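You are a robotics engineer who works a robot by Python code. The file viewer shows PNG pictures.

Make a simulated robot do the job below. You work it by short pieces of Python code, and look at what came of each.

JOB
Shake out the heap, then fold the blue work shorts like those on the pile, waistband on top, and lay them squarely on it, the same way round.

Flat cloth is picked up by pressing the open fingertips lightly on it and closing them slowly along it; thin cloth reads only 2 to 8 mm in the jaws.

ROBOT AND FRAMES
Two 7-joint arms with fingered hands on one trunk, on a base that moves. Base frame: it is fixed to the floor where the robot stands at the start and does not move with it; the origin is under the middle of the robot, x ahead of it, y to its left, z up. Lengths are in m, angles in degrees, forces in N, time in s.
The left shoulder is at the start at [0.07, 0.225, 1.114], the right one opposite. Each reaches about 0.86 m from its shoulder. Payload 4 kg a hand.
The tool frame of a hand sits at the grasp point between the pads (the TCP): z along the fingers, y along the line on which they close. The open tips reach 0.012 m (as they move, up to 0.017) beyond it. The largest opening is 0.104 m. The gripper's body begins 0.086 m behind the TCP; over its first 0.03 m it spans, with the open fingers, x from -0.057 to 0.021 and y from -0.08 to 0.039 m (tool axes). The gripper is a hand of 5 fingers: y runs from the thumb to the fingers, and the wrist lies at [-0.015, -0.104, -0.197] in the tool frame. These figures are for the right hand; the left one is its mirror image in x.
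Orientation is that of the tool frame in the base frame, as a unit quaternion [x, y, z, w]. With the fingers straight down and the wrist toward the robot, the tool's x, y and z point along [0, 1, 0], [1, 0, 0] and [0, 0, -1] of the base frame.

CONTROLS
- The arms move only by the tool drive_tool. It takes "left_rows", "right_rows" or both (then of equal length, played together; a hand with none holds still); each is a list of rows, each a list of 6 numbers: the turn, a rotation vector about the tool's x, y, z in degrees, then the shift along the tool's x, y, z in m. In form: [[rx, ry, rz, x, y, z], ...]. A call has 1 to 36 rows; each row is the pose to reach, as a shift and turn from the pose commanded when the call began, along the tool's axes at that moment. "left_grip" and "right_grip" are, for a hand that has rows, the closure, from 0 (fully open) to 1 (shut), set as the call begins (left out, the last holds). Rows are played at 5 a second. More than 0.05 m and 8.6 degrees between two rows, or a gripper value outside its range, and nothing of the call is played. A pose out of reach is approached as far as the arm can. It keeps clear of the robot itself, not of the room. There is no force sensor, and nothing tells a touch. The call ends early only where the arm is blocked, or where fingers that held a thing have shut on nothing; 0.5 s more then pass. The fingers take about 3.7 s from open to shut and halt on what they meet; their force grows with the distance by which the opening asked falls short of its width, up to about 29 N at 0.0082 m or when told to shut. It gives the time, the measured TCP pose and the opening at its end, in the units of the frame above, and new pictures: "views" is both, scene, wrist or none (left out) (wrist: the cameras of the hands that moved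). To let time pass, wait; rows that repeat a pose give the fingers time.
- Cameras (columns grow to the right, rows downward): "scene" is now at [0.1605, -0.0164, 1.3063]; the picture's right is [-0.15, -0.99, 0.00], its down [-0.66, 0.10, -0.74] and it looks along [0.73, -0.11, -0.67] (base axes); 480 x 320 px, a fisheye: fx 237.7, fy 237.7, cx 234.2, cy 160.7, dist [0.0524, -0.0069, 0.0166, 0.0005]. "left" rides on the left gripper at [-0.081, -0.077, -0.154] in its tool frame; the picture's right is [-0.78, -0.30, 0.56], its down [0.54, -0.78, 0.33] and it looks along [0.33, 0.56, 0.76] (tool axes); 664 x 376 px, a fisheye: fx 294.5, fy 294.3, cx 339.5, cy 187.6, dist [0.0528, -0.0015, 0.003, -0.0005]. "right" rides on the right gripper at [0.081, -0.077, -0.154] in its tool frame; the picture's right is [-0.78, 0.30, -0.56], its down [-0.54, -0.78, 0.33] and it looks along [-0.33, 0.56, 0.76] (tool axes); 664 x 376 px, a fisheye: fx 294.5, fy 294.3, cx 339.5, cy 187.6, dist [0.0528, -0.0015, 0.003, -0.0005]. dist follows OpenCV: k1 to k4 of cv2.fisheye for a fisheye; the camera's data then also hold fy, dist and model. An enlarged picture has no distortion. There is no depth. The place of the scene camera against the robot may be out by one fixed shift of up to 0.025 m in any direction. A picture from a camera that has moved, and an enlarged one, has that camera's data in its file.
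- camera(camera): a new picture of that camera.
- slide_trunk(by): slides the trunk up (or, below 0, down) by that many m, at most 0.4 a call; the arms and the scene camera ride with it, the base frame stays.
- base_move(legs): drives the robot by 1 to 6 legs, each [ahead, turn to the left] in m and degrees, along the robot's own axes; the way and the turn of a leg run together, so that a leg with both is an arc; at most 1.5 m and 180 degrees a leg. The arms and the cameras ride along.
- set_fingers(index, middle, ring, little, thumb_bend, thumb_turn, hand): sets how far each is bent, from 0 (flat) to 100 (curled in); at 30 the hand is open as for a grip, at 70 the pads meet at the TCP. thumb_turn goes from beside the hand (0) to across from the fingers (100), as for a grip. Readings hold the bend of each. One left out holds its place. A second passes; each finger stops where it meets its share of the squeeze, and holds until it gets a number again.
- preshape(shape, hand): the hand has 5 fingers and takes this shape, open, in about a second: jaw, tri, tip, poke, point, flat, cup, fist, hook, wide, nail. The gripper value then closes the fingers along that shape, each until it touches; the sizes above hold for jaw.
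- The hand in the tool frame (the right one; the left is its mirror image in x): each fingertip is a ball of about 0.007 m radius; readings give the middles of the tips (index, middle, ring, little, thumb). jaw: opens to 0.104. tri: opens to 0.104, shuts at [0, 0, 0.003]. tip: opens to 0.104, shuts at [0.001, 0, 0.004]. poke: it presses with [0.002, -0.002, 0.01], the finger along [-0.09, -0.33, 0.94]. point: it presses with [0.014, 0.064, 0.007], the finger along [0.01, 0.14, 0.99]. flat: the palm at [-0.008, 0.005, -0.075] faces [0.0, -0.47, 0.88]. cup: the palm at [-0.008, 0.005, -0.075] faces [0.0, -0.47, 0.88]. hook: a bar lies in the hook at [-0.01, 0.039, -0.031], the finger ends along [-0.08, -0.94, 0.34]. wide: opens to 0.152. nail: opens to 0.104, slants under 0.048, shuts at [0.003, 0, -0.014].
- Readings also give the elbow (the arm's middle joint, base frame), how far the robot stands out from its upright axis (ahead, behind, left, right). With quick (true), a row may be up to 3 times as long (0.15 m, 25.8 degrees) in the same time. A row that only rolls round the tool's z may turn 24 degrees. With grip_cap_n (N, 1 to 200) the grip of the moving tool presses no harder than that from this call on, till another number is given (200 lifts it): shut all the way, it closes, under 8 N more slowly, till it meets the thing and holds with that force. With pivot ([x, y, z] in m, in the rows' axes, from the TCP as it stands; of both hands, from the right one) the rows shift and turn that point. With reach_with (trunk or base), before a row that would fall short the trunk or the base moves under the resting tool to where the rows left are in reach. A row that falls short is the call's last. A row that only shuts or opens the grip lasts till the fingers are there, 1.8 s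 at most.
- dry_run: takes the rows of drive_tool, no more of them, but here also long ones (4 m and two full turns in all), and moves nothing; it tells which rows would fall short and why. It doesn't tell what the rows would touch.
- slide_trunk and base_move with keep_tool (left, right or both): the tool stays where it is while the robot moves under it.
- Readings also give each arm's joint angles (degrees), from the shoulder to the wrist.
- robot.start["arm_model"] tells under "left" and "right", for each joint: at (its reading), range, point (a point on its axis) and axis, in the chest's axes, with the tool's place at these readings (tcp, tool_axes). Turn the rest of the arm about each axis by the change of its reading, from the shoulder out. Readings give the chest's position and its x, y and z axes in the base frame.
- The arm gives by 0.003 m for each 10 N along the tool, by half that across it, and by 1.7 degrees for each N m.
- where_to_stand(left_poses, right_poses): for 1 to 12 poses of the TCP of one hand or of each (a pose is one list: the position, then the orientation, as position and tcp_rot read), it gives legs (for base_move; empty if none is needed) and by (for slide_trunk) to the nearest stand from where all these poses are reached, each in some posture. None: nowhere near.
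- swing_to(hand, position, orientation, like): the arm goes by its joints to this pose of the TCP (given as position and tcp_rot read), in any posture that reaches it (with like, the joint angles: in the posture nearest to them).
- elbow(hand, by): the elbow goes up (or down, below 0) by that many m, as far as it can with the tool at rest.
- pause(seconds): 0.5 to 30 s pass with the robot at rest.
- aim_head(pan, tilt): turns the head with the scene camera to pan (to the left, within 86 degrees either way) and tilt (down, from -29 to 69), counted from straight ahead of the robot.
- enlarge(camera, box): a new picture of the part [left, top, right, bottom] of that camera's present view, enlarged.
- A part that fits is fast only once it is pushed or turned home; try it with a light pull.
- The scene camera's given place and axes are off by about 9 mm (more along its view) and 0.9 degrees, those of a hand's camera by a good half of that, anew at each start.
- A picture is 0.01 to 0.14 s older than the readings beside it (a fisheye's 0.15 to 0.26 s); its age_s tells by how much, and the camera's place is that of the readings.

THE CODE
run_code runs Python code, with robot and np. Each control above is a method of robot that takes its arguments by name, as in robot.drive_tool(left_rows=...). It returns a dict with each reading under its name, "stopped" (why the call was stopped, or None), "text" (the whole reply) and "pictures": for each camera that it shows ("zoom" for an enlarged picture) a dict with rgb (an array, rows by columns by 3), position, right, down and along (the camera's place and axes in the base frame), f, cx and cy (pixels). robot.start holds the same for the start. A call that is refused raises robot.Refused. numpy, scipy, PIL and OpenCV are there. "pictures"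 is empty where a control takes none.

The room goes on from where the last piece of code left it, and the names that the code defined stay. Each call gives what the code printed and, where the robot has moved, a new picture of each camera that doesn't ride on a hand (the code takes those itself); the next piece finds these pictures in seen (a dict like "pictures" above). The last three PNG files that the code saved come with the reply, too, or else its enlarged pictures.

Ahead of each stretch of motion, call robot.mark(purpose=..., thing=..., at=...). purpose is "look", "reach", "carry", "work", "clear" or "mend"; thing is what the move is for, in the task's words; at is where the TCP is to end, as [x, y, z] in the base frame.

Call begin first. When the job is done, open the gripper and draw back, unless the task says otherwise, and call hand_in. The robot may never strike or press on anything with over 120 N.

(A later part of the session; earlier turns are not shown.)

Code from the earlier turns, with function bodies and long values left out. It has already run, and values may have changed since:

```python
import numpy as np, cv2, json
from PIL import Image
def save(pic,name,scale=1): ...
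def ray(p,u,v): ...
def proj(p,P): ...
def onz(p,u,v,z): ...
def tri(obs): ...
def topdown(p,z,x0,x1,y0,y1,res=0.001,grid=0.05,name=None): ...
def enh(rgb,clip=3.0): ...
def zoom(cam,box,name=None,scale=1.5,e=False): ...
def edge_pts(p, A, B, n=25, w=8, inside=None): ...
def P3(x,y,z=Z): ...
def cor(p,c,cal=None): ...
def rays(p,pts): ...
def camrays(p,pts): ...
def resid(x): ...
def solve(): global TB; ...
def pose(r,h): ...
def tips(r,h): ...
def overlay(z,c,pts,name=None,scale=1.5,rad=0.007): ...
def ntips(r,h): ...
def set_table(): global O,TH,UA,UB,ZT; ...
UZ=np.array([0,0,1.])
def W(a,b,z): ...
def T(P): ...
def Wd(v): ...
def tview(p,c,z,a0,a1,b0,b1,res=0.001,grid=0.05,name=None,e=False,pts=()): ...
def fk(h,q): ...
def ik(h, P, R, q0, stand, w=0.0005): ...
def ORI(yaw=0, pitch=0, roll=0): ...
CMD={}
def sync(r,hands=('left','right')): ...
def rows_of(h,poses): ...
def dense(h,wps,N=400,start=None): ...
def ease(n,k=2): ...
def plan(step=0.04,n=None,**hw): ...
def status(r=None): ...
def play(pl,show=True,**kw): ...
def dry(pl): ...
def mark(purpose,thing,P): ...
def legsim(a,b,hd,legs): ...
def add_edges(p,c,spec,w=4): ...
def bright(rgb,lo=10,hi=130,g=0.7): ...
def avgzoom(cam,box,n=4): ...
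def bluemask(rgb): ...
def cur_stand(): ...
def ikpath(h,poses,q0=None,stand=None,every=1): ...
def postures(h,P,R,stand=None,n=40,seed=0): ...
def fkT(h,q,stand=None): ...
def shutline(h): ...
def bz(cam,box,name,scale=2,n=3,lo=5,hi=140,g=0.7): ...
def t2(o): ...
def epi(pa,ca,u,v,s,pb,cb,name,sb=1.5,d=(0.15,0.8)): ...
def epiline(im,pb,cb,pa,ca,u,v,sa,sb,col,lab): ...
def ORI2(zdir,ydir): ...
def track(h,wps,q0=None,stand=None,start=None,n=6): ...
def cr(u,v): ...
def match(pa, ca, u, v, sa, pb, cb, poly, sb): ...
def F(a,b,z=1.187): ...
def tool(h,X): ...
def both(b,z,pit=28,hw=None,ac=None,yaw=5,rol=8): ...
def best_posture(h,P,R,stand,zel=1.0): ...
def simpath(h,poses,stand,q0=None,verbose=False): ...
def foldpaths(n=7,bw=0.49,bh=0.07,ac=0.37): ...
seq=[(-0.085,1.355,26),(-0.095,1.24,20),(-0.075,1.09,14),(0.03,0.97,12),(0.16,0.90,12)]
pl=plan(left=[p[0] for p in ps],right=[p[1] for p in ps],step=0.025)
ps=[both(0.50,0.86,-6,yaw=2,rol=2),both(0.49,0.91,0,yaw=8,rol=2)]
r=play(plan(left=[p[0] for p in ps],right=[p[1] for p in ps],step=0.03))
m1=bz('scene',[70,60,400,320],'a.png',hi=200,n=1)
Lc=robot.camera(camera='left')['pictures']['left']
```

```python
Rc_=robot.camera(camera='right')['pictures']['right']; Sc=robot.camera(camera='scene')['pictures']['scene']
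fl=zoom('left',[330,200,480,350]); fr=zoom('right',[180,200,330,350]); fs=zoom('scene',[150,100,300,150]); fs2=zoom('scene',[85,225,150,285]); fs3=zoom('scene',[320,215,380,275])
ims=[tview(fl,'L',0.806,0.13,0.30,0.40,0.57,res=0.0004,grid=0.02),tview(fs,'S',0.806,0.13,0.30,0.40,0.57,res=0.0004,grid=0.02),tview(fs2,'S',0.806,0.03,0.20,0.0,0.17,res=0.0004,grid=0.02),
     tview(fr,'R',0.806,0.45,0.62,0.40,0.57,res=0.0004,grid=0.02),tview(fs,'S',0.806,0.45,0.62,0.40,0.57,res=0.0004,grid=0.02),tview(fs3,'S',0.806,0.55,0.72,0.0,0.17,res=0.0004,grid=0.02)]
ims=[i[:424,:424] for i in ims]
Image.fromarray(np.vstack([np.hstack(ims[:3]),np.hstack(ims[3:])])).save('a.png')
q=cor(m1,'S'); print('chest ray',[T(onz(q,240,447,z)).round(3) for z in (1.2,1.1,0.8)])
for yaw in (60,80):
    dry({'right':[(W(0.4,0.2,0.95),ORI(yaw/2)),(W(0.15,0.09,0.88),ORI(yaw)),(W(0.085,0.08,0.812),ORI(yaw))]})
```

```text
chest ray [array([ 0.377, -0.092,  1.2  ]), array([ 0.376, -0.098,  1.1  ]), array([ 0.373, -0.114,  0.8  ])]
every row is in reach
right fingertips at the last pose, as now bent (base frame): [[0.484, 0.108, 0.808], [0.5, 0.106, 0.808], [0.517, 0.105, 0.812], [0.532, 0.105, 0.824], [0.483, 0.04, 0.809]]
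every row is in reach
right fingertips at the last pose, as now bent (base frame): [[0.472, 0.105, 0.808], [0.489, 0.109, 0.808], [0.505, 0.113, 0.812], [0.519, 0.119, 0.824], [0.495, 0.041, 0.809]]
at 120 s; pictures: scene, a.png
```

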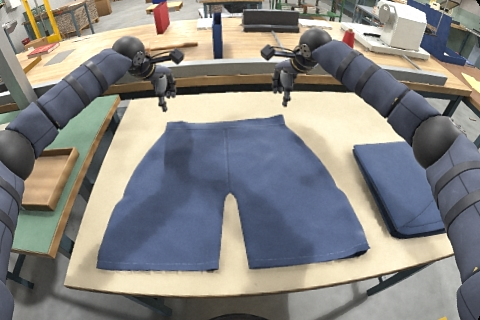

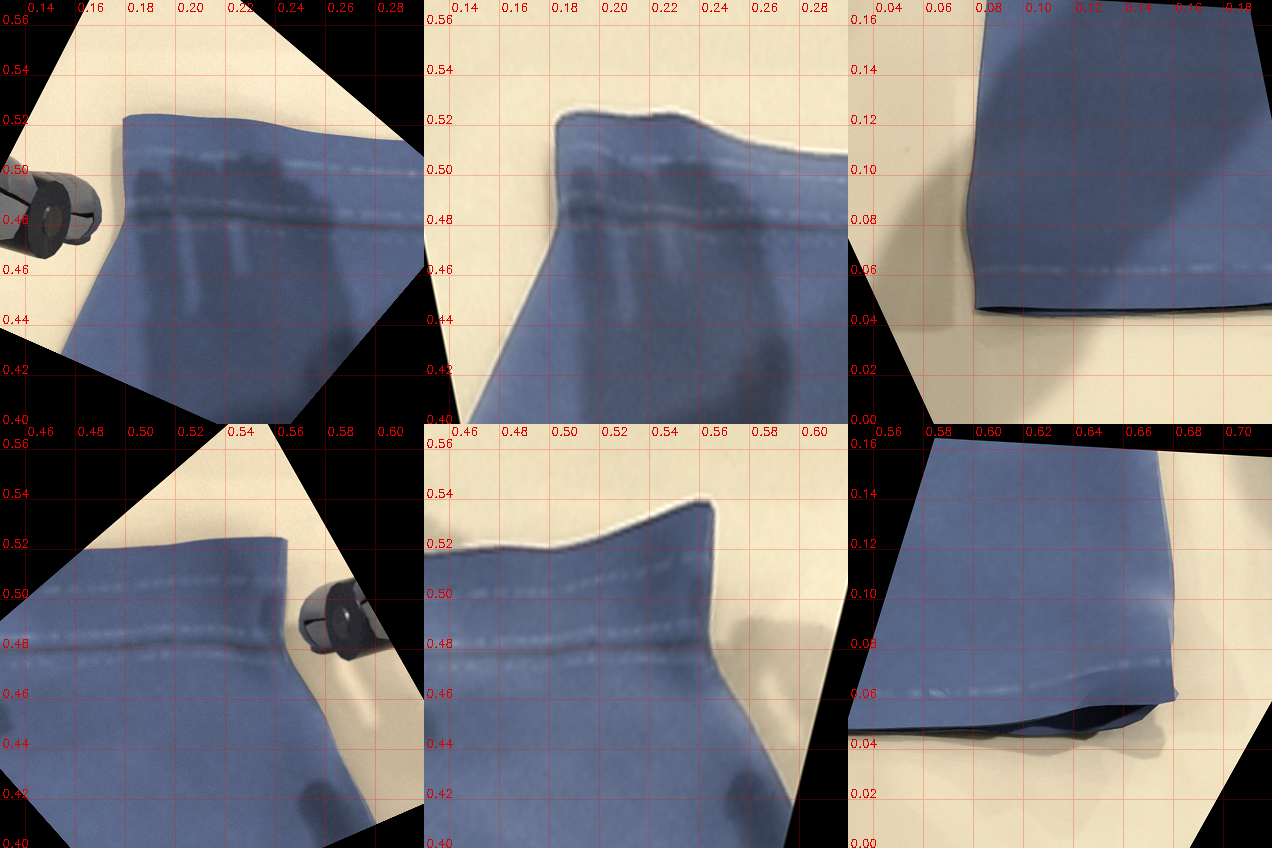

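```python
def drys(pl):
    r=robot.dry_run(**{h+'_rows':rows_of(h,ps) for h,ps in pl.items()}); print('   ',[l for l in r['text'].split('\n') if 'fingertips' not in l]); return r
for yaw,rol in ((-80,0),(-80,6),(-65,0),(-65,6)):
    print(yaw,rol); RLp=ORI(yaw,0,rol)
    drys({'left':[(W(0.19,0.485,0.86),RLp),(W(0.19,0.485,0.812),RLp)]})
    track('left',[(W(0.19,0.485,0.812),RLp)])
print('end')
for yaw,pit,rol in ((-75,10,15),(-70,10,25),(-60,15,15),(-60,25,10),(-75,0,30)):
    print(yaw,pit,rol); R_=ORI(yaw,pit,rol)
    drys({'left':[(W(0.37,0.49,0.92),R_),(W(0.53,0.49,0.83),R_)]}); track('left',[(W(0.37,0.49,0.92),R_),(W(0.53,0.49,0.83),R_)])
print('both')
for pit,z,a in ((0,0.812,0.10),(20,0.84,0.11),(40,0.86,0.13)):
    drys({'left':[(W(0.21,0.49,0.91),ORI(-8)),(W(0.21,0.49,0.91),ORI(-8)),(W(0.19,0.485,0.86),ORI(-70,0,6)),(W(0.19,0.485,0.812),ORI(-70,0,6))],
          'right':[(W(0.4,0.2,0.95),ORI(40)),(W(0.10,0.08,0.812),ORI(80)),(W(a,0.08,z),ORI(80,pit)),(W(a,0.08,z),ORI(80,pit))]})
```

```text
-80 0
    ['left hand would fall short: row 1, 2 (row 1: the arm is stretched; short by 0.003 m and 3.0 degrees; no clear posture reaches the last pose from here; it does with the base 0.1 m ahead and 0.0 to the left; it does with the tool turned by [30.0, -5.0, 0.0] degrees about the base axes; with reach_with the robot looks for a place from which the rows are in reach)']
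left [ 79.  11. -60.   7.  98. -78. -89.] worst 0.006 margin 5 elb [0.12 0.16 1.06]
-80 6
    ['every row is in reach']
left [ 74.  18. -59.  24.  96. -74. -83.] worst 0.0 margin 22 elb [0.08 0.15 1.04]
-65 0
    ['every row is in reach']
left [ 73.  21. -60.  31.  94. -69. -64.] worst 0.0 margin 29 elb [0.06 0.15 1.03]
-65 6
    ['every row is in reach']
left [ 70.  27. -63.  44.  92. -63. -58.] worst 0.0 margin 42 elb [0.03 0.13 1.02]
end
-75 10 15
    ['left hand would fall short: row 2 (row 2: the arm is stretched; short by 0.004 m and 0.0 degrees; the last pose is in reach with the trunk moved by -0.05 m; with reach_with the robot looks for a place from which the rows are in reach)']
left [ 78. -18. -61.   7.  92. -43. -70.] worst 0.001 margin 5 elb [0.28 0.14 1.06]
-70 10 25
    ['every row is in reach']
left [ 73.  -6. -78.  39.  67. -33. -29.] worst 0.0 margin 17 elb [0.22 0.15 1.02]
-60 15 15
    ['every row is in reach']
left [ 72.  -5. -75.  39.  67. -32. -19.] worst 0.0 margin 18 elb [0.21 0.15 1.02]
-60 25 10
    ['every row is in reach']
left [ 67.  -1. -69.  42.  78. -25. -31.] worst 0.0 margin 22 elb [0.19 0.14 0.99]
-75 0 30
    ['every row is in reach']
left [ 76. -11. -79.  31.  68. -39. -39.] worst 0.0 margin 12 elb [0.25 0.15 1.04]
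both
    ['every row is in reach']
    ['every row is in reach']
    ['every row is in reach']
at 120 s; pictures: scene
```

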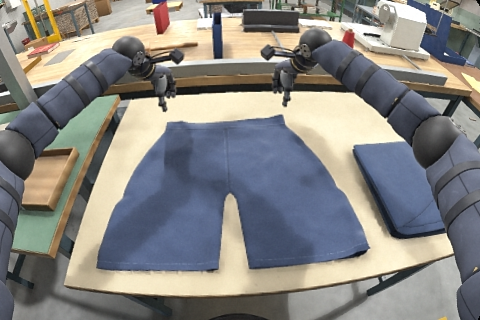

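```python
RLp=ORI(-72,3,4); RRp=ORI(80,-3,0)
PL=W(0.192,0.484,0.812); PR=W(0.089,0.079,0.812)
pl=plan(left=[(W(0.20,0.485,0.89),ORI(-45,2,3)),(PL+0.018*UZ,RLp)],right=[(W(0.33,0.24,0.93),ORI(45,5,0)),(W(0.13,0.09,0.875),ORI(76,0,0)),(PR+0.018*UZ,RRp)],step=0.042)
print(len(pl['left'])); r=drys(pl)
if 'every row' in r['text']:
    mark('reach','the blue work shorts',PR)
    r=play(pl)
    print(r['left_fingertips'],r['right_fingertips'])
    bz('left',[280,150,450,340],'a.png',1.3,hi=230,g=0.9,n=1); bz('right',[230,150,420,340],'b.png',1.3,hi=230,g=0.9,n=1)
    save(robot.camera(camera='scene')['pictures']['scene'],'c.png',2)
```

```text
18
    ['every row is in reach']
left T [0.1917 0.4832 0.8296] err [-0.0003 -0.0008 -0.0004] 0.3 open 0.0522 q [72.5, 24.0, -59.4, 35.6, 97.6, -69.7, -70.1] elb [0.05 0.14 1.03]
right T [0.0891 0.079  0.8297] err [ 0.0001  0.     -0.0003] 0.2 open 0.0514 q [71.6, -18.2, -90.4, 85.5, 59.3, -62.1, 23.3] elb [0.49 0.12 1.02]
t 123.9 base [ 0.377 -0.243] -2.4 chest z 1.1142 stopped None
[[-0.0061, 0.033, 0.0039], [0.011, 0.0327, 0.0044], [0.0282, 0.0331, 0.0008], [0.043, 0.0357, -0.0119], [0.0, -0.0343, 0.0031]] [[0.0069, 0.0331, 0.0047], [-0.011, 0.0325, 0.0038], [-0.0276, 0.0328, 0.0006], [-0.0436, 0.035, -0.0121], [0.0003, -0.034, 0.0027]]
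at 124 s; pictures: scene, a.png, b.png, c.png
```

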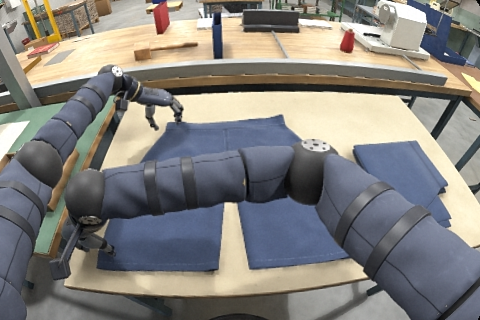

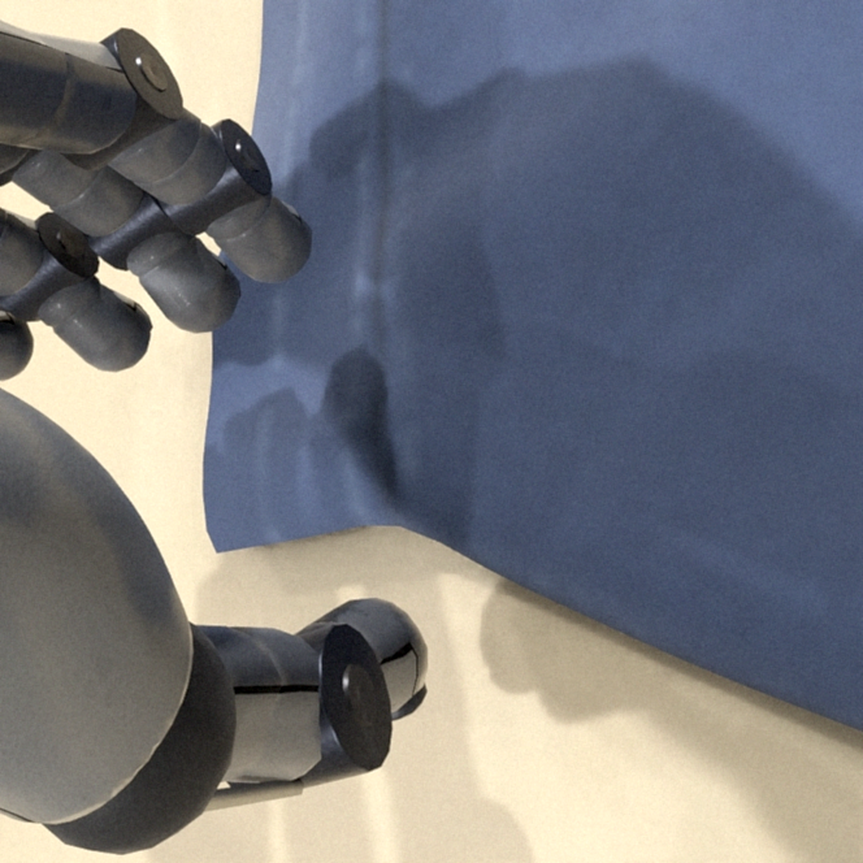

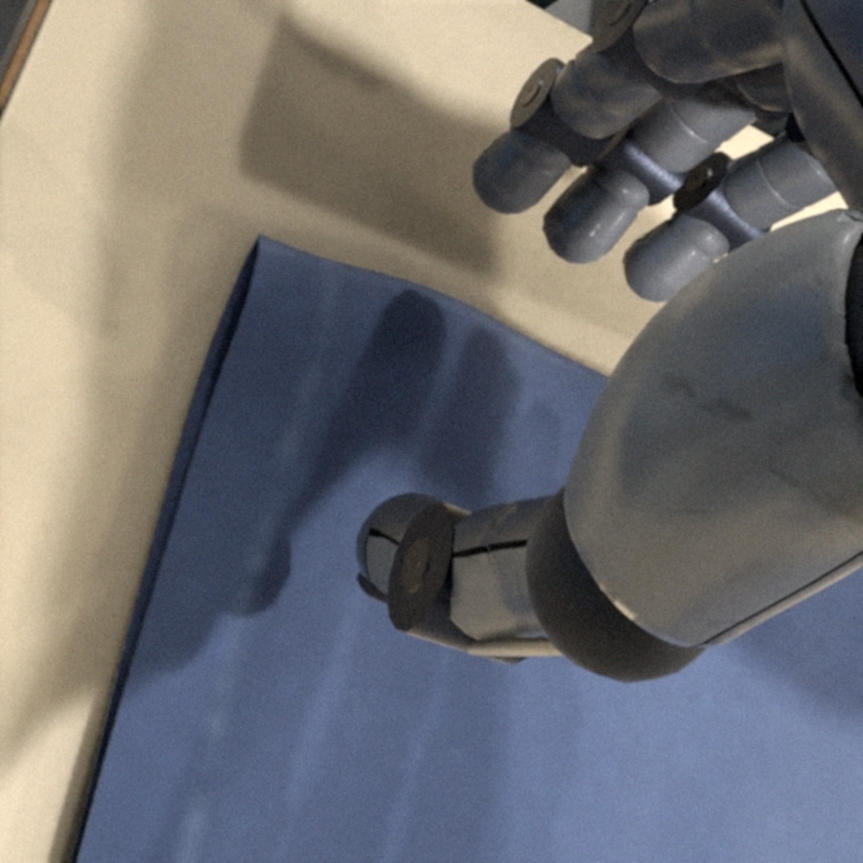

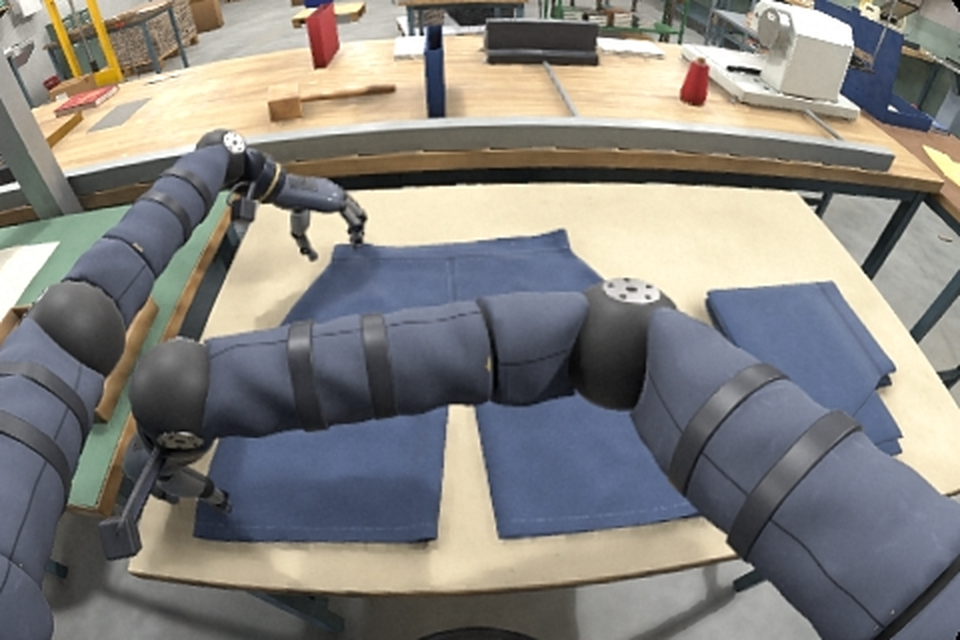

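```python
def setz(P,z): return np.array([P[0],P[1],z])
r=play({'left':[(setz(PL,0.82),RLp),(setz(PL,0.8125),RLp)],'right':[(setz(PR,0.82),RRp),(setz(PR,0.8125),RRp)]})
print(r['left_fingertips'],r['left_bend'],r['right_fingertips'],r['right_bend'])
print(T(tips(r,'left')).round(4),T(tips(r,'right')).round(4))
bz('left',[280,150,450,340],'a.png',1.3,hi=230,g=0.9,n=1); bz('right',[230,150,420,340],'b.png',1.3,hi=230,g=0.9,n=1);
```

```text
left T [0.1923 0.4831 0.8139] err [ 0.0003 -0.0009  0.0014] 0.1 open 0.0522 q [71.5, 22.9, -58.9, 33.3, 97.4, -68.8, -72.1] elb [0.05 0.14 1.03]
right T [0.0891 0.0786 0.8137] err [ 0.0001 -0.0004  0.0012] 0.3 open 0.0518 q [69.9, -18.0, -91.9, 84.7, 57.7, -60.6, 23.3] elb [0.49 0.11 1.01]
t 124.6 base [ 0.377 -0.243] -2.4 chest z 1.1144 stopped None
[[-0.0061, 0.033, 0.0039], [0.011, 0.0327, 0.0044], [0.0282, 0.0331, 0.0008], [0.043, 0.0357, -0.0119], [0.0, -0.0343, 0.0031]] [50.0, 50.0, 50.0, 50.0, 50.0, 100.0] [[0.0069, 0.0331, 0.0047], [-0.011, 0.0325, 0.0038], [-0.0276, 0.0328, 0.0006], [-0.0436, 0.035, -0.0121], [0.0003, -0.034, 0.0027]] [50.0, 50.0, 50.0, 50.0, 51.0, 100.0]
[[0.2257 0.4878 0.8113]
 [0.2201 0.504  0.812 ]
 [0.215  0.5201 0.8167]
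 [0.2125 0.5339 0.8305]
 [0.1598 0.4727 0.809 ]] [[0.0555 0.0775 0.8074]
 [0.0592 0.095  0.8084]
 [0.0617 0.1114 0.8116]
 [0.0617 0.1277 0.8242]
 [0.1226 0.0723 0.8126]]
at 125 s; pictures: scene, a.png, b.png
```

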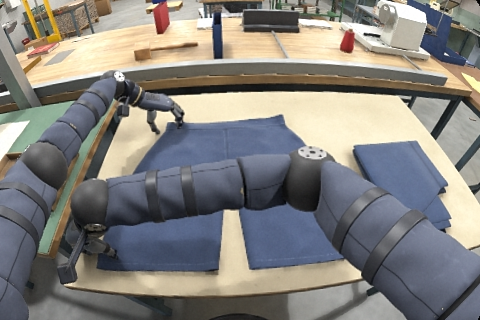

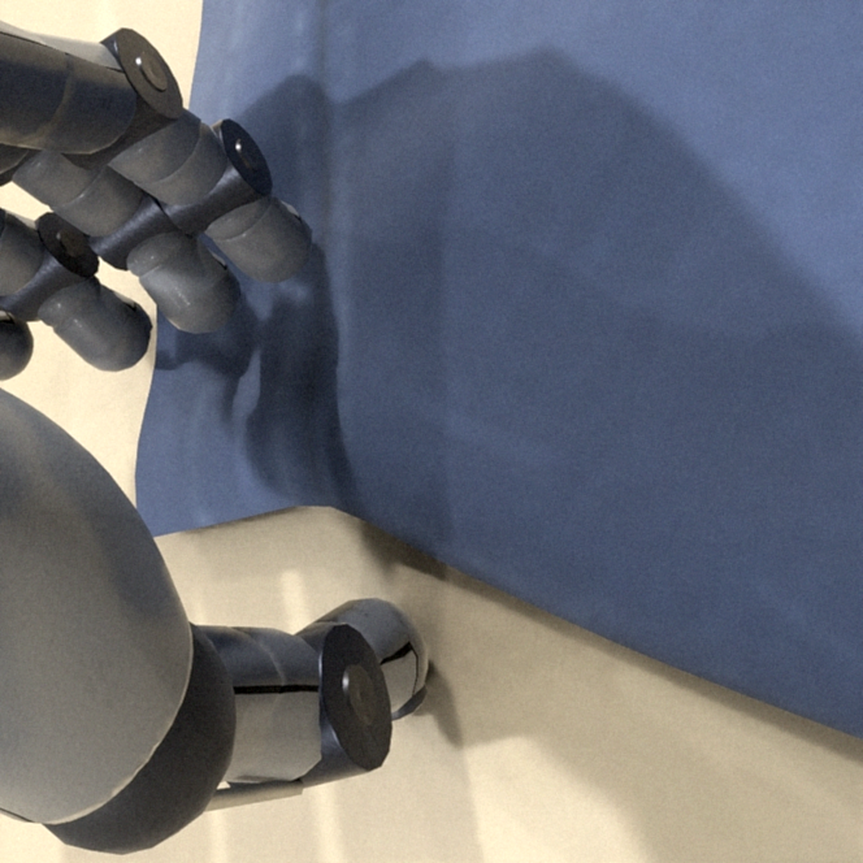

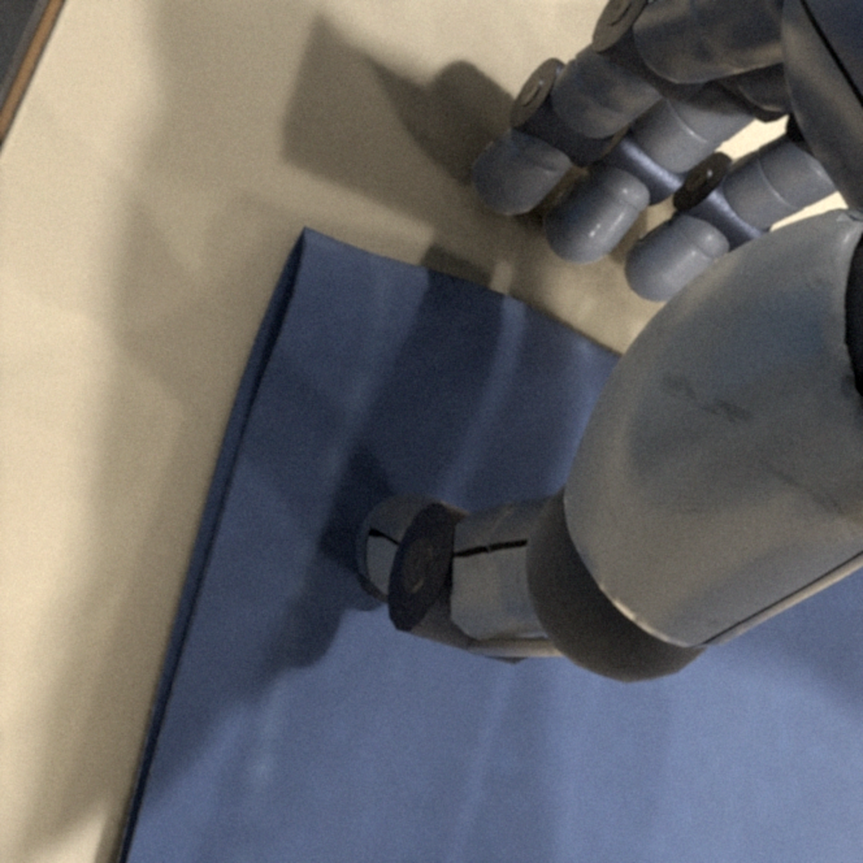

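```python
yl=RLp.apply([0,1,0]); yl[2]=0; yr=RRp.apply([0,1,0]); yr[2]=0
n=9
pl={'left':[(setz(PL+yl*0.024*(i+1)/n,0.8122-0.0012*(i+1)/n),RLp) for i in range(n)],'right':[(setz(PR-yr*0.024*(i+1)/n,0.8122-0.0012*(i+1)/n),RRp) for i in range(n)]}
mark('work','the blue work shorts',pl['right'][-1][0])
r=play(pl,left_grip=1.0,right_grip=1.0)
print(r['left_fingertips'],r['left_bend'],r['right_fingertips'],r['right_bend'])
bz('left',[280,150,450,340],'a.png',1.3,hi=200,g=0.8,n=1); bz('right',[230,150,420,340],'b.png',1.3,hi=200,g=0.8,n=1);
```

```text
left T [0.2155 0.4904 0.8149] err [ 0.0007 -0.001   0.0039] 0.3 open 0.0 q [72.7, 18.9, -58.8, 29.0, 96.7, -68.1, -72.6] elb [0.08 0.15 1.03]
right T [0.1126 0.0739 0.8138] err [-0.     -0.0009  0.0028] 0.3 open 0.0 q [69.9, -14.0, -92.0, 90.7, 56.6, -61.6, 25.2] elb [0.52 0.12 1.  ]
t 126.9 base [ 0.377 -0.243] -2.4 chest z 1.1143 stopped None
[[-0.0057, 0.0042, 0.0052], [0.0108, 0.003, 0.0045], [0.028, 0.0002, 0.001], [0.0428, 0.0024, -0.0124], [0.0, -0.0143, 0.0045]] [68.0, 71.0, 72.0, 72.0, 70.0, 100.0] [[0.0057, 0.0059, 0.0046], [-0.0104, 0.0023, 0.0043], [-0.0271, 0.0002, 0.0009], [-0.0428, 0.0025, -0.0117], [-0.0001, -0.012, 0.0045]] [69.0, 71.0, 71.0, 71.0, 69.0, 100.0]
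at 128 s; pictures: scene, a.png, b.png
```

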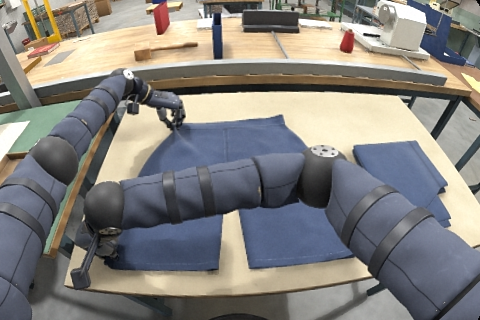

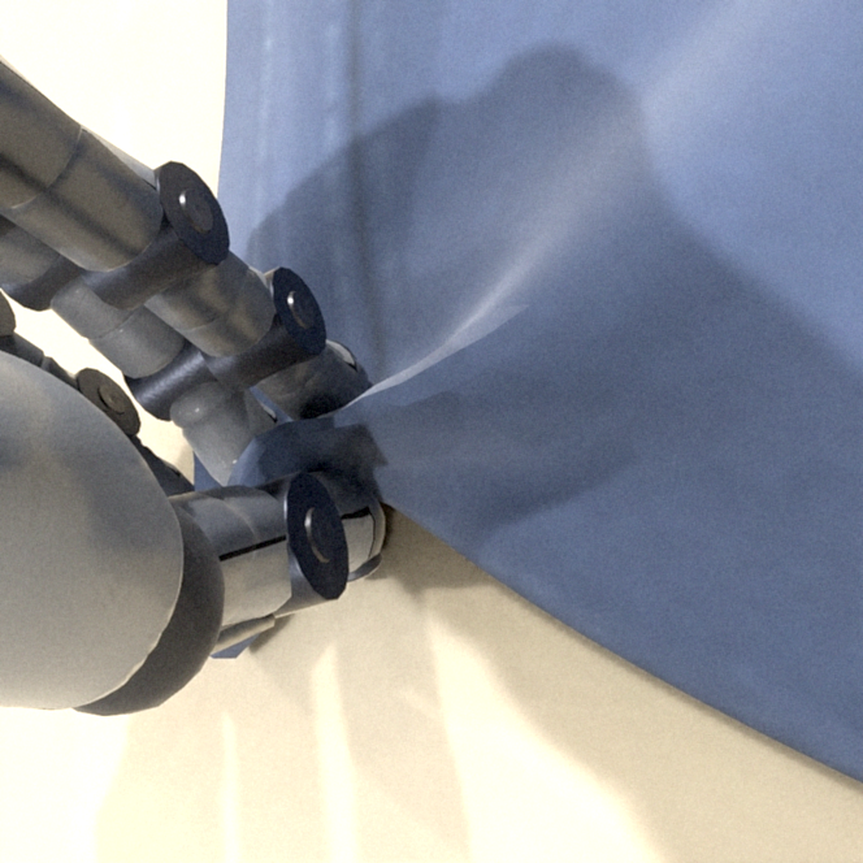

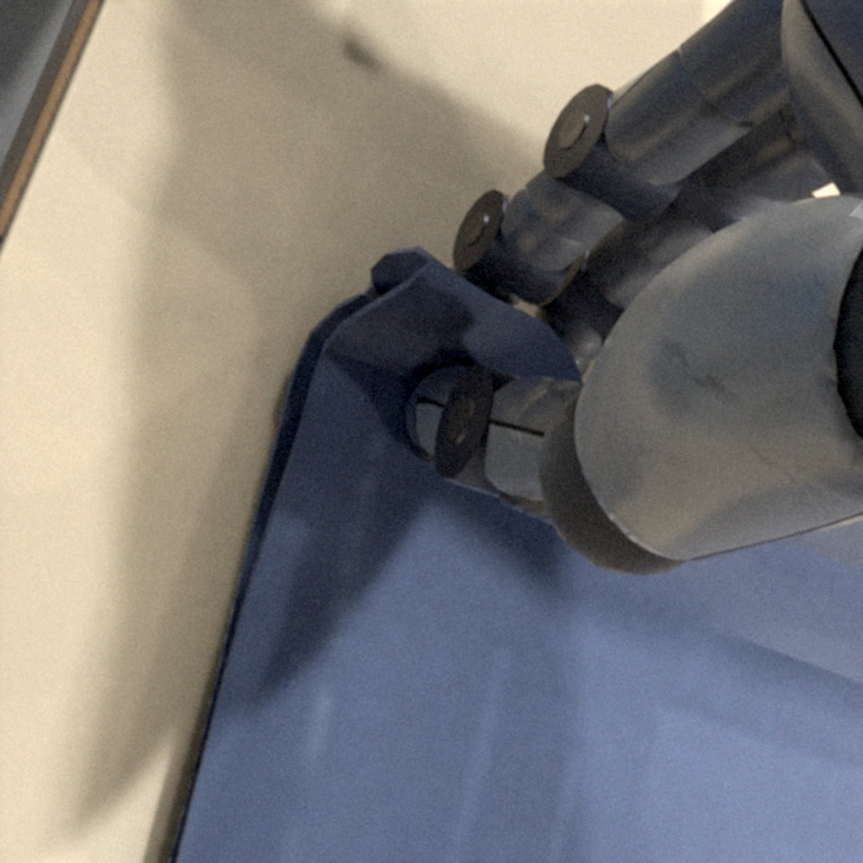

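```python
aL0,aR0=0.2155,0.1126; aL1,aR1=0.514,0.632
def arc(t):
    c,s=np.cos(np.pi*t),np.sin(np.pi*t); u=(1-c)/2
    L=(W(aL0+(aL1-aL0)*u,0.490,0.815+0.017*u+0.118*s),ORI(-72+2*t,3+9*t,4+12*t))
    R=(W(aR0+(aR1-aR0)*u,0.074+0.004*u,0.815+0.017*u+0.205*s),ORI(80+3*t,-3+23*min(1,2*t),0))
    return L,R
def arcplan(t0,t1,n):
    ts=t0+(t1-t0)*ease(n); ps=[arc(t) for t in ts]; return {'left':[p[0] for p in ps],'right':[p[1] for p in ps]}
r=drys(arcplan(0,1,26))
if 'every row' in r['text']:
    mark('work','the blue work shorts',arc(0.5)[1][0])
    r=play(arcplan(0,0.5,13))
    bz('scene',[70,60,400,320],'a.png',hi=200,n=1)
    save(robot.camera(camera='left')['pictures']['left'],'b.png',1.5); save(robot.camera(camera='right')['pictures']['right'],'c.png',1.5)
```

```text
['every row is in reach']
left T [0.3653 0.4896 0.9416] err [ 0.0006 -0.0004  0.0001] 0.1 open 0.0 q [80.7, 14.9, -64.4, 49.7, 89.3, -60.7, -44.4] elb [0.1  0.16 1.07]
right T [0.373  0.0754 1.0286] err [ 0.0007 -0.0006  0.0001] 0.2 open 0.0 q [83.5, 46.2, -67.3, 139.2, 89.9, -49.0, 12.6] elb [0.84 0.05 1.09]
t 130.6 base [ 0.377 -0.243] -2.4 chest z 1.1139 stopped None
at 132 s; pictures: scene, a.png, b.png, c.png
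```

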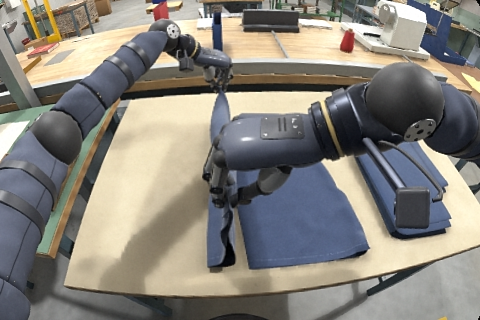

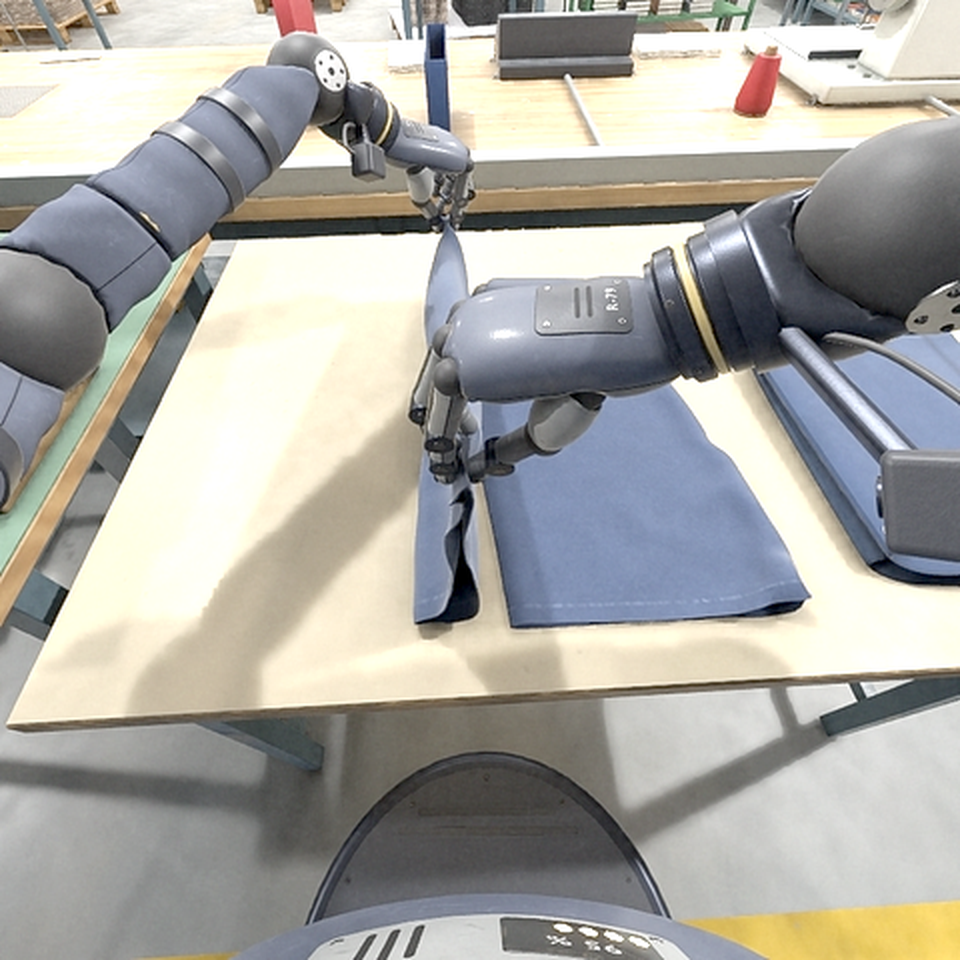

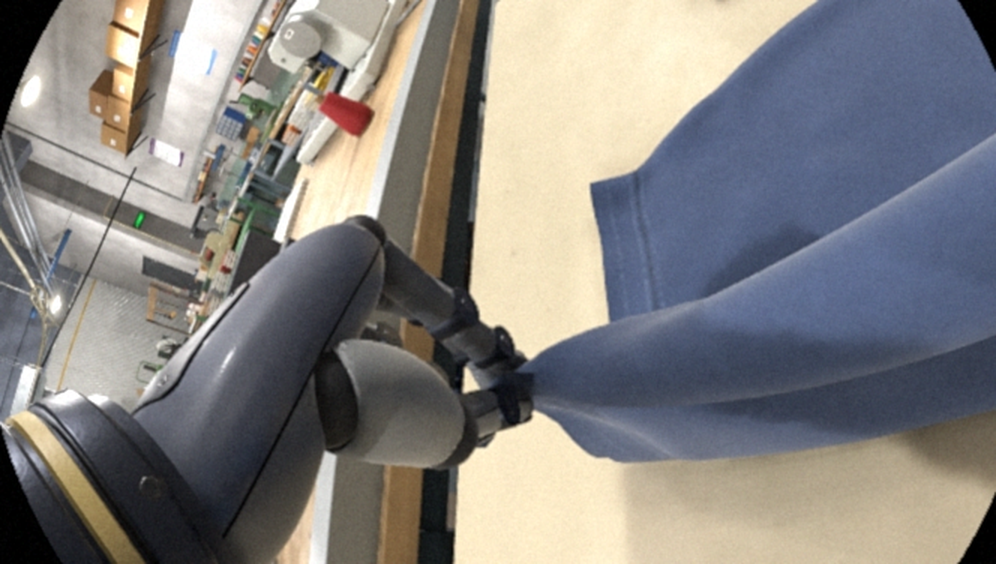

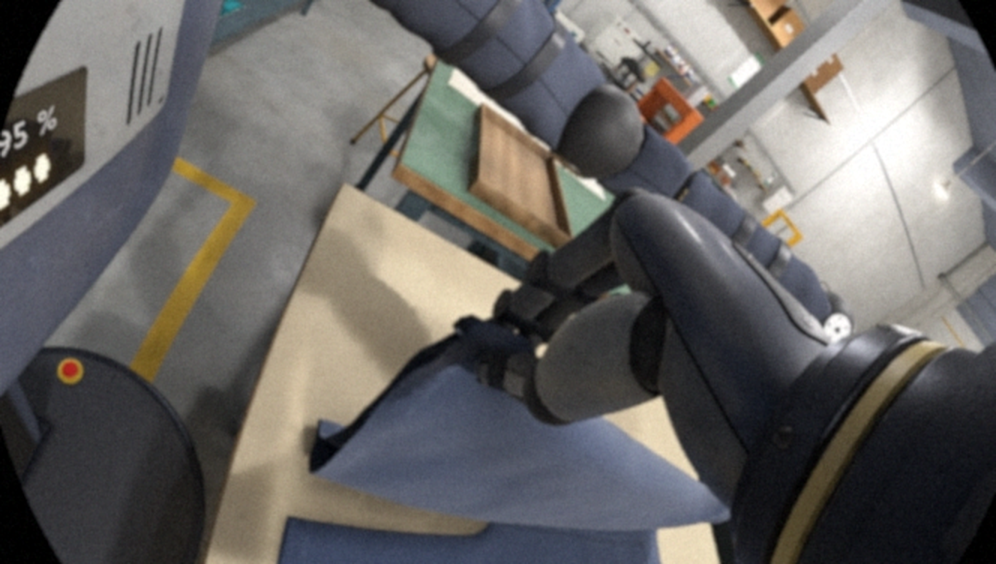

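```python
mark('work','the blue work shorts',arc(0.93)[1][0])
r=play(arcplan(0.5,0.93,12))
m1=bz('scene',[150,70,400,290],'a.png',hi=200,n=1)
Lc=robot.camera(camera='left')['pictures']['left']; Rc_=robot.camera(camera='right')['pictures']['right']
save(Lc,'b.png',1.5); save(Rc_,'c.png',1.5)
```

```text
left T [0.5111 0.4894 0.8568] err [ 0.0007 -0.0006 -0.0007] 0.2 open 0.0 q [77.9, -3.4, -78.2, 35.5, 89.8, -39.0, -41.8] elb [0.21 0.16 1.05]
right T [0.6267 0.078  0.8756] err [ 0.0009  0.     -0.0009] 0.3 open 0.0 q [49.3, 93.2, -68.6, 125.8, 140.5, -48.3, -82.9] elb [ 0.93 -0.19  1.12]
t 134.4 base [ 0.377 -0.243] -2.4 chest z 1.1129 stopped None
at 135 s; pictures: scene, a.png, b.png, c.png
```

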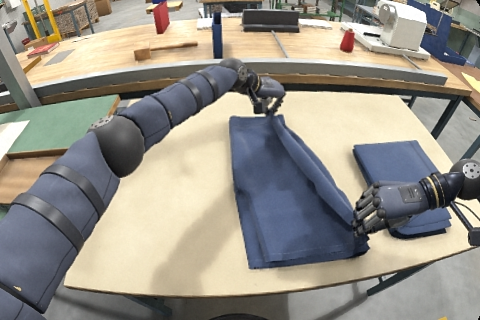

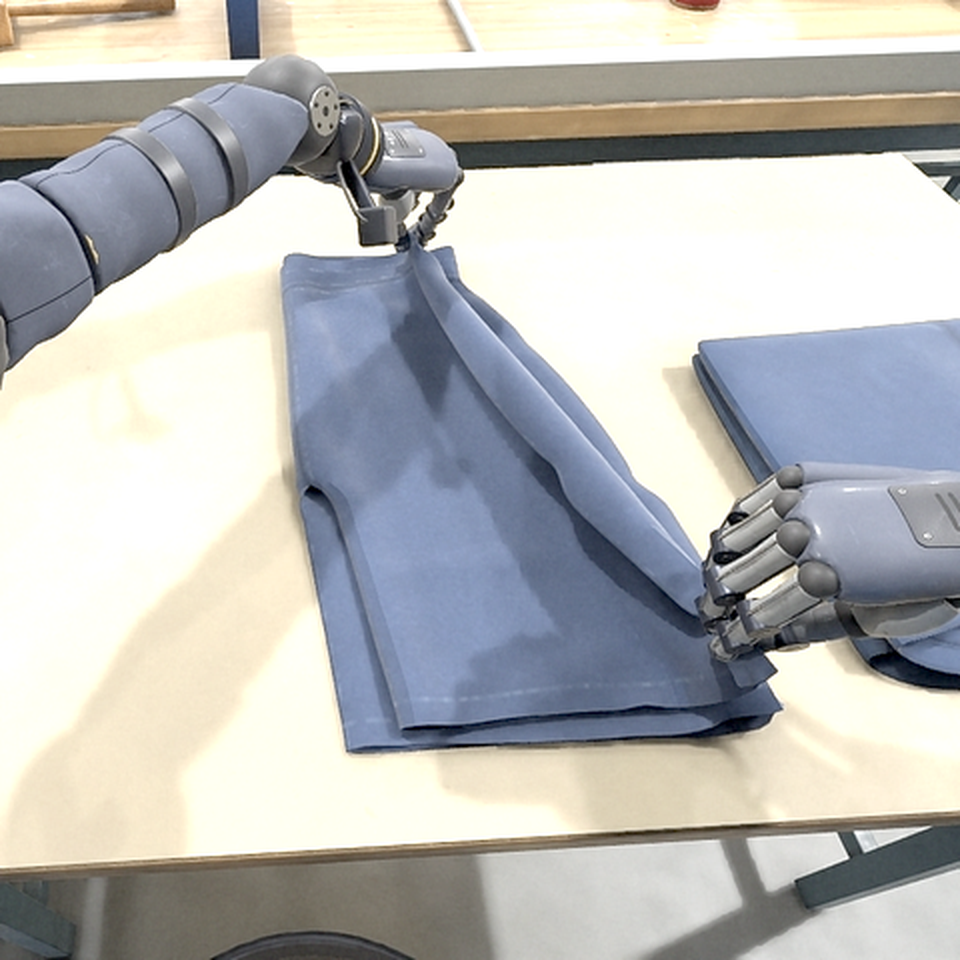

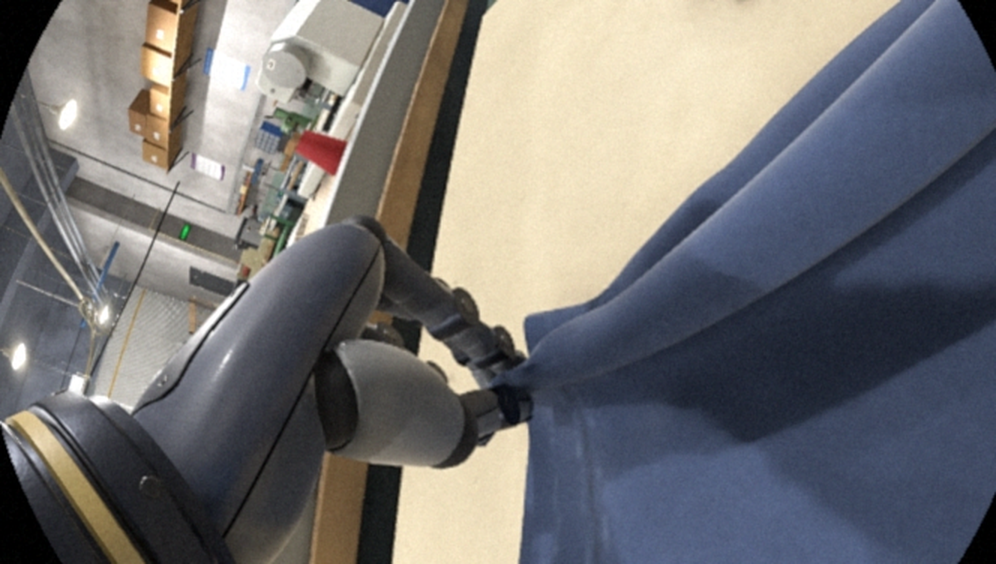

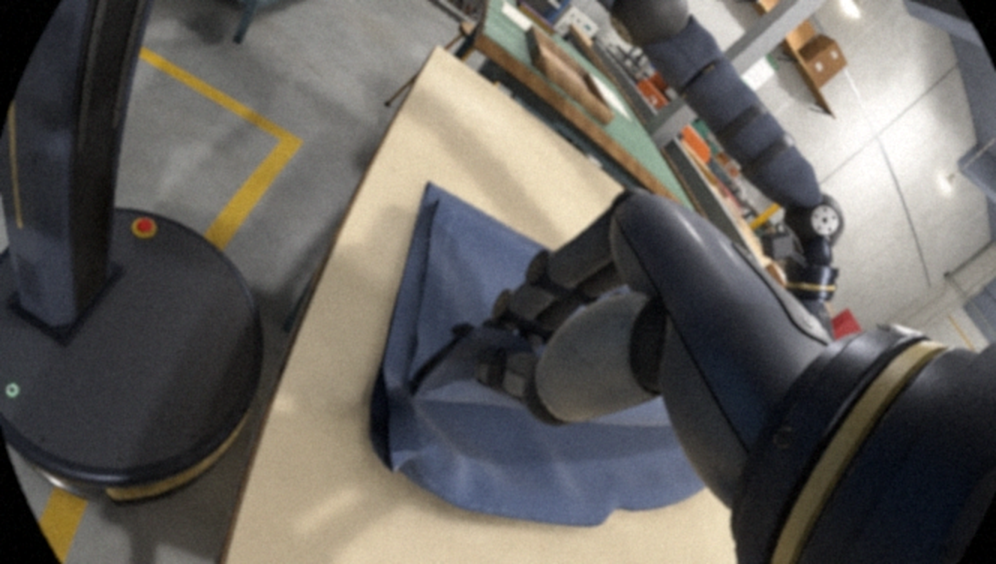

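```python
e1=bz('scene',[235,225,300,280],'a.png',hi=170,n=1)
e2=bz('right',[235,110,420,360],'b.png',1.5,hi=150,n=2)
tview(m1,'S',0.81,0.3,0.76,0.0,0.58,res=0.0006,name='c.png');
```

```text
at 135 s; pictures: a.png, b.png, c.png
```

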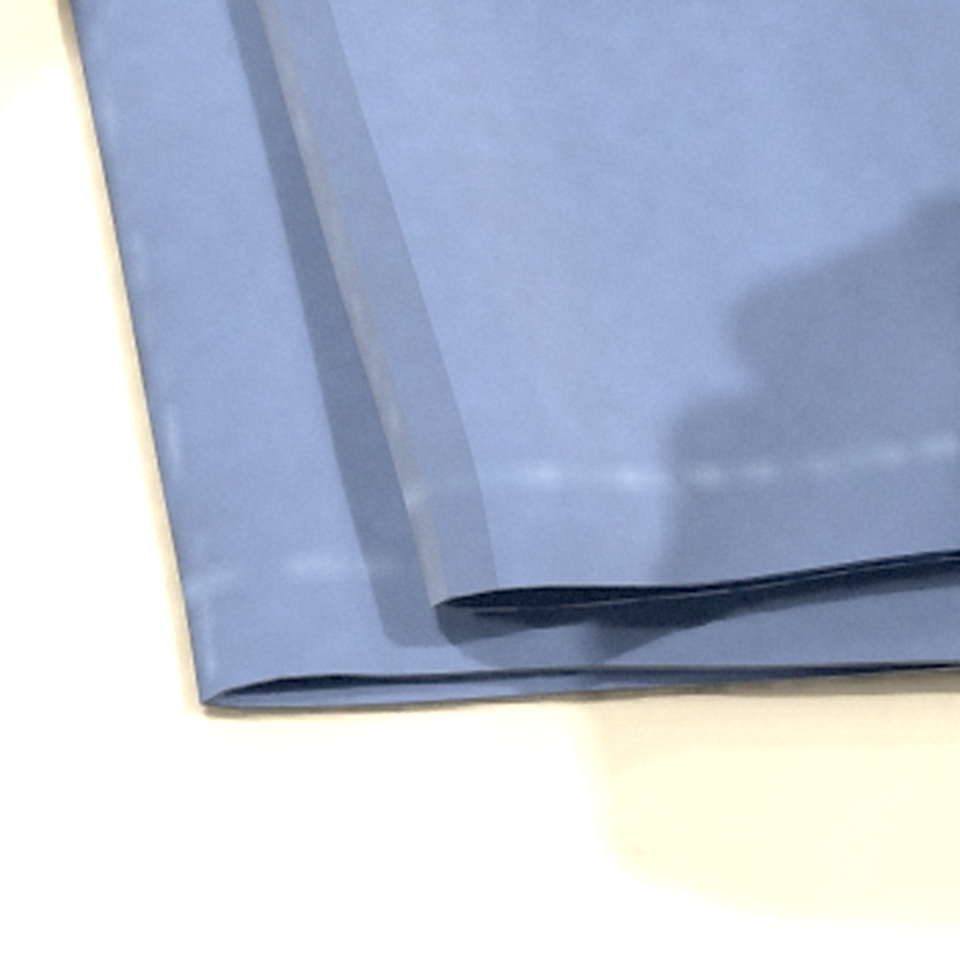

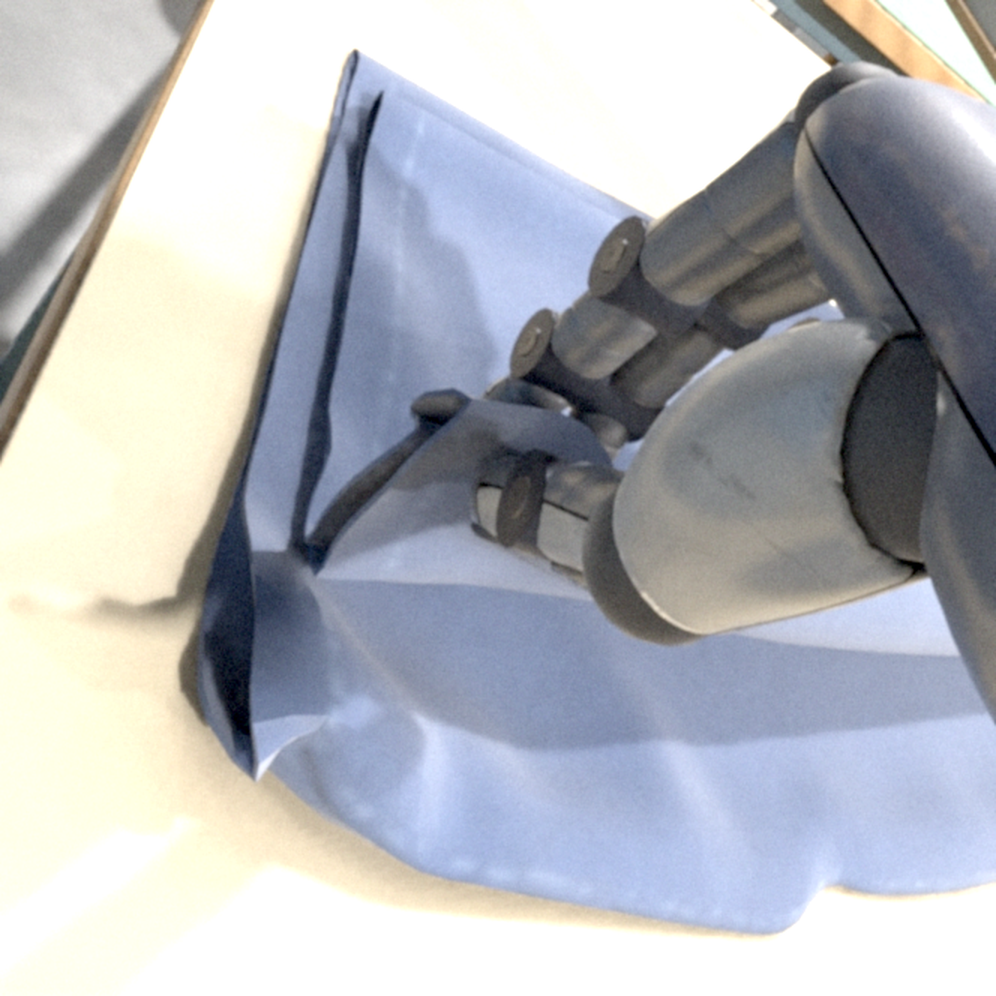

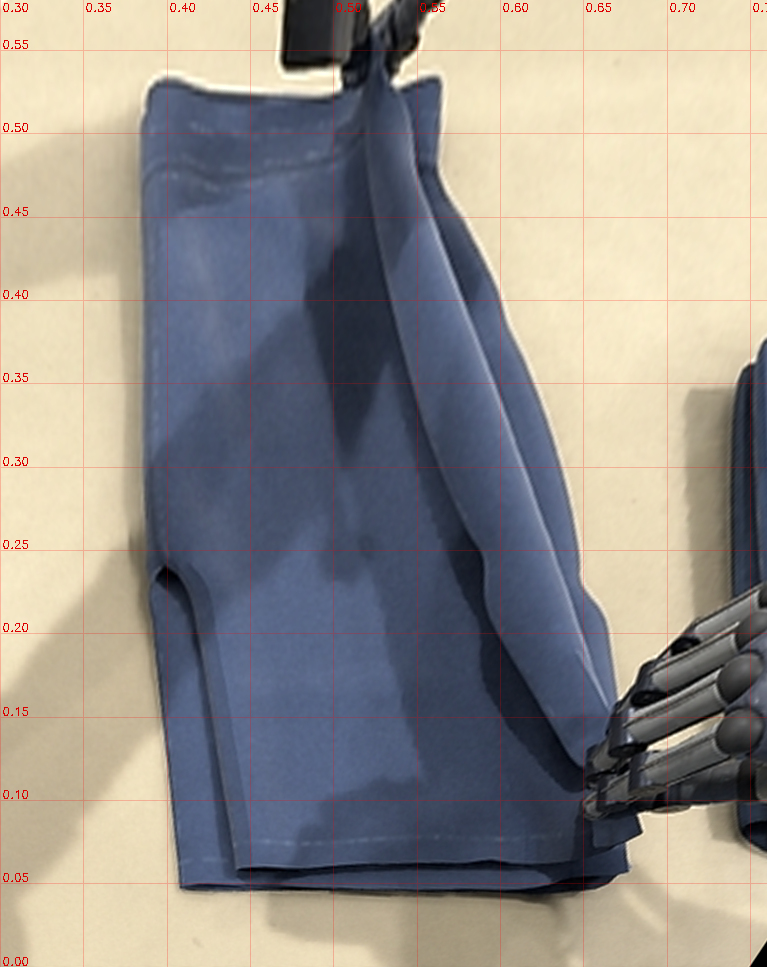

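```python
Lw=[(W(0.445,0.49,0.922),ORI(-71,9,11)),(W(0.378,0.49,0.940),ORI(-71,7,9))]
Rw=[(W(0.50,0.074,1.005),ORI(82,20,0)),(W(0.405,0.072,1.045),ORI(82,20,0))]
up=plan(left=Lw,right=Rw,step=0.035)
# straight slope down
n=12; u=ease(n)
dn={'left':[(W(0.378+(0.505-0.378)*t,0.49,0.940-(0.940-0.838)*t**0.9),ORI(-71+t,7+3*t,9+6*t)) for t in u],
    'right':[(W(0.405+(0.622-0.405)*t,0.072,1.045-(1.045-0.84)*t),ORI(82,20,0)) for t in u]}
pl={h:up[h]+dn[h] for h in up}; print(len(pl['left']))
r=drys(pl)
if 'every row' in r['text']:
    mark('mend','the blue work shorts',dn['right'][-1][0])
    r=play(pl)
    m1=bz('scene',[150,70,400,290],'a.png',hi=200,n=1)
    e2=bz('right',[235,110,420,360],'b.png',1.5,hi=150,n=1)
    tview(m1,'S',0.81,0.3,0.76,0.0,0.58,res=0.0006,name='c.png')
```

```text
23
    ['every row is in reach']
left T [0.5069 0.489  0.8378] err [ 0.0019 -0.001  -0.0002] 0.1 open 0.0 q [77.3, -4.3, -81.1, 32.7, 93.4, -37.9, -44.4] elb [0.21 0.16 1.05]
right T [0.6238 0.0724 0.8391] err [ 0.0018  0.0004 -0.0009] 0.1 open 0.0 q [43.9, 91.4, -70.7, 124.7, 139.9, -43.5, -88.5] elb [ 0.93 -0.18  1.11]
t 139.6 base [ 0.377 -0.243] -2.4 chest z 1.1147 stopped None
at 140 s; pictures: scene, a.png, b.png, c.png
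```

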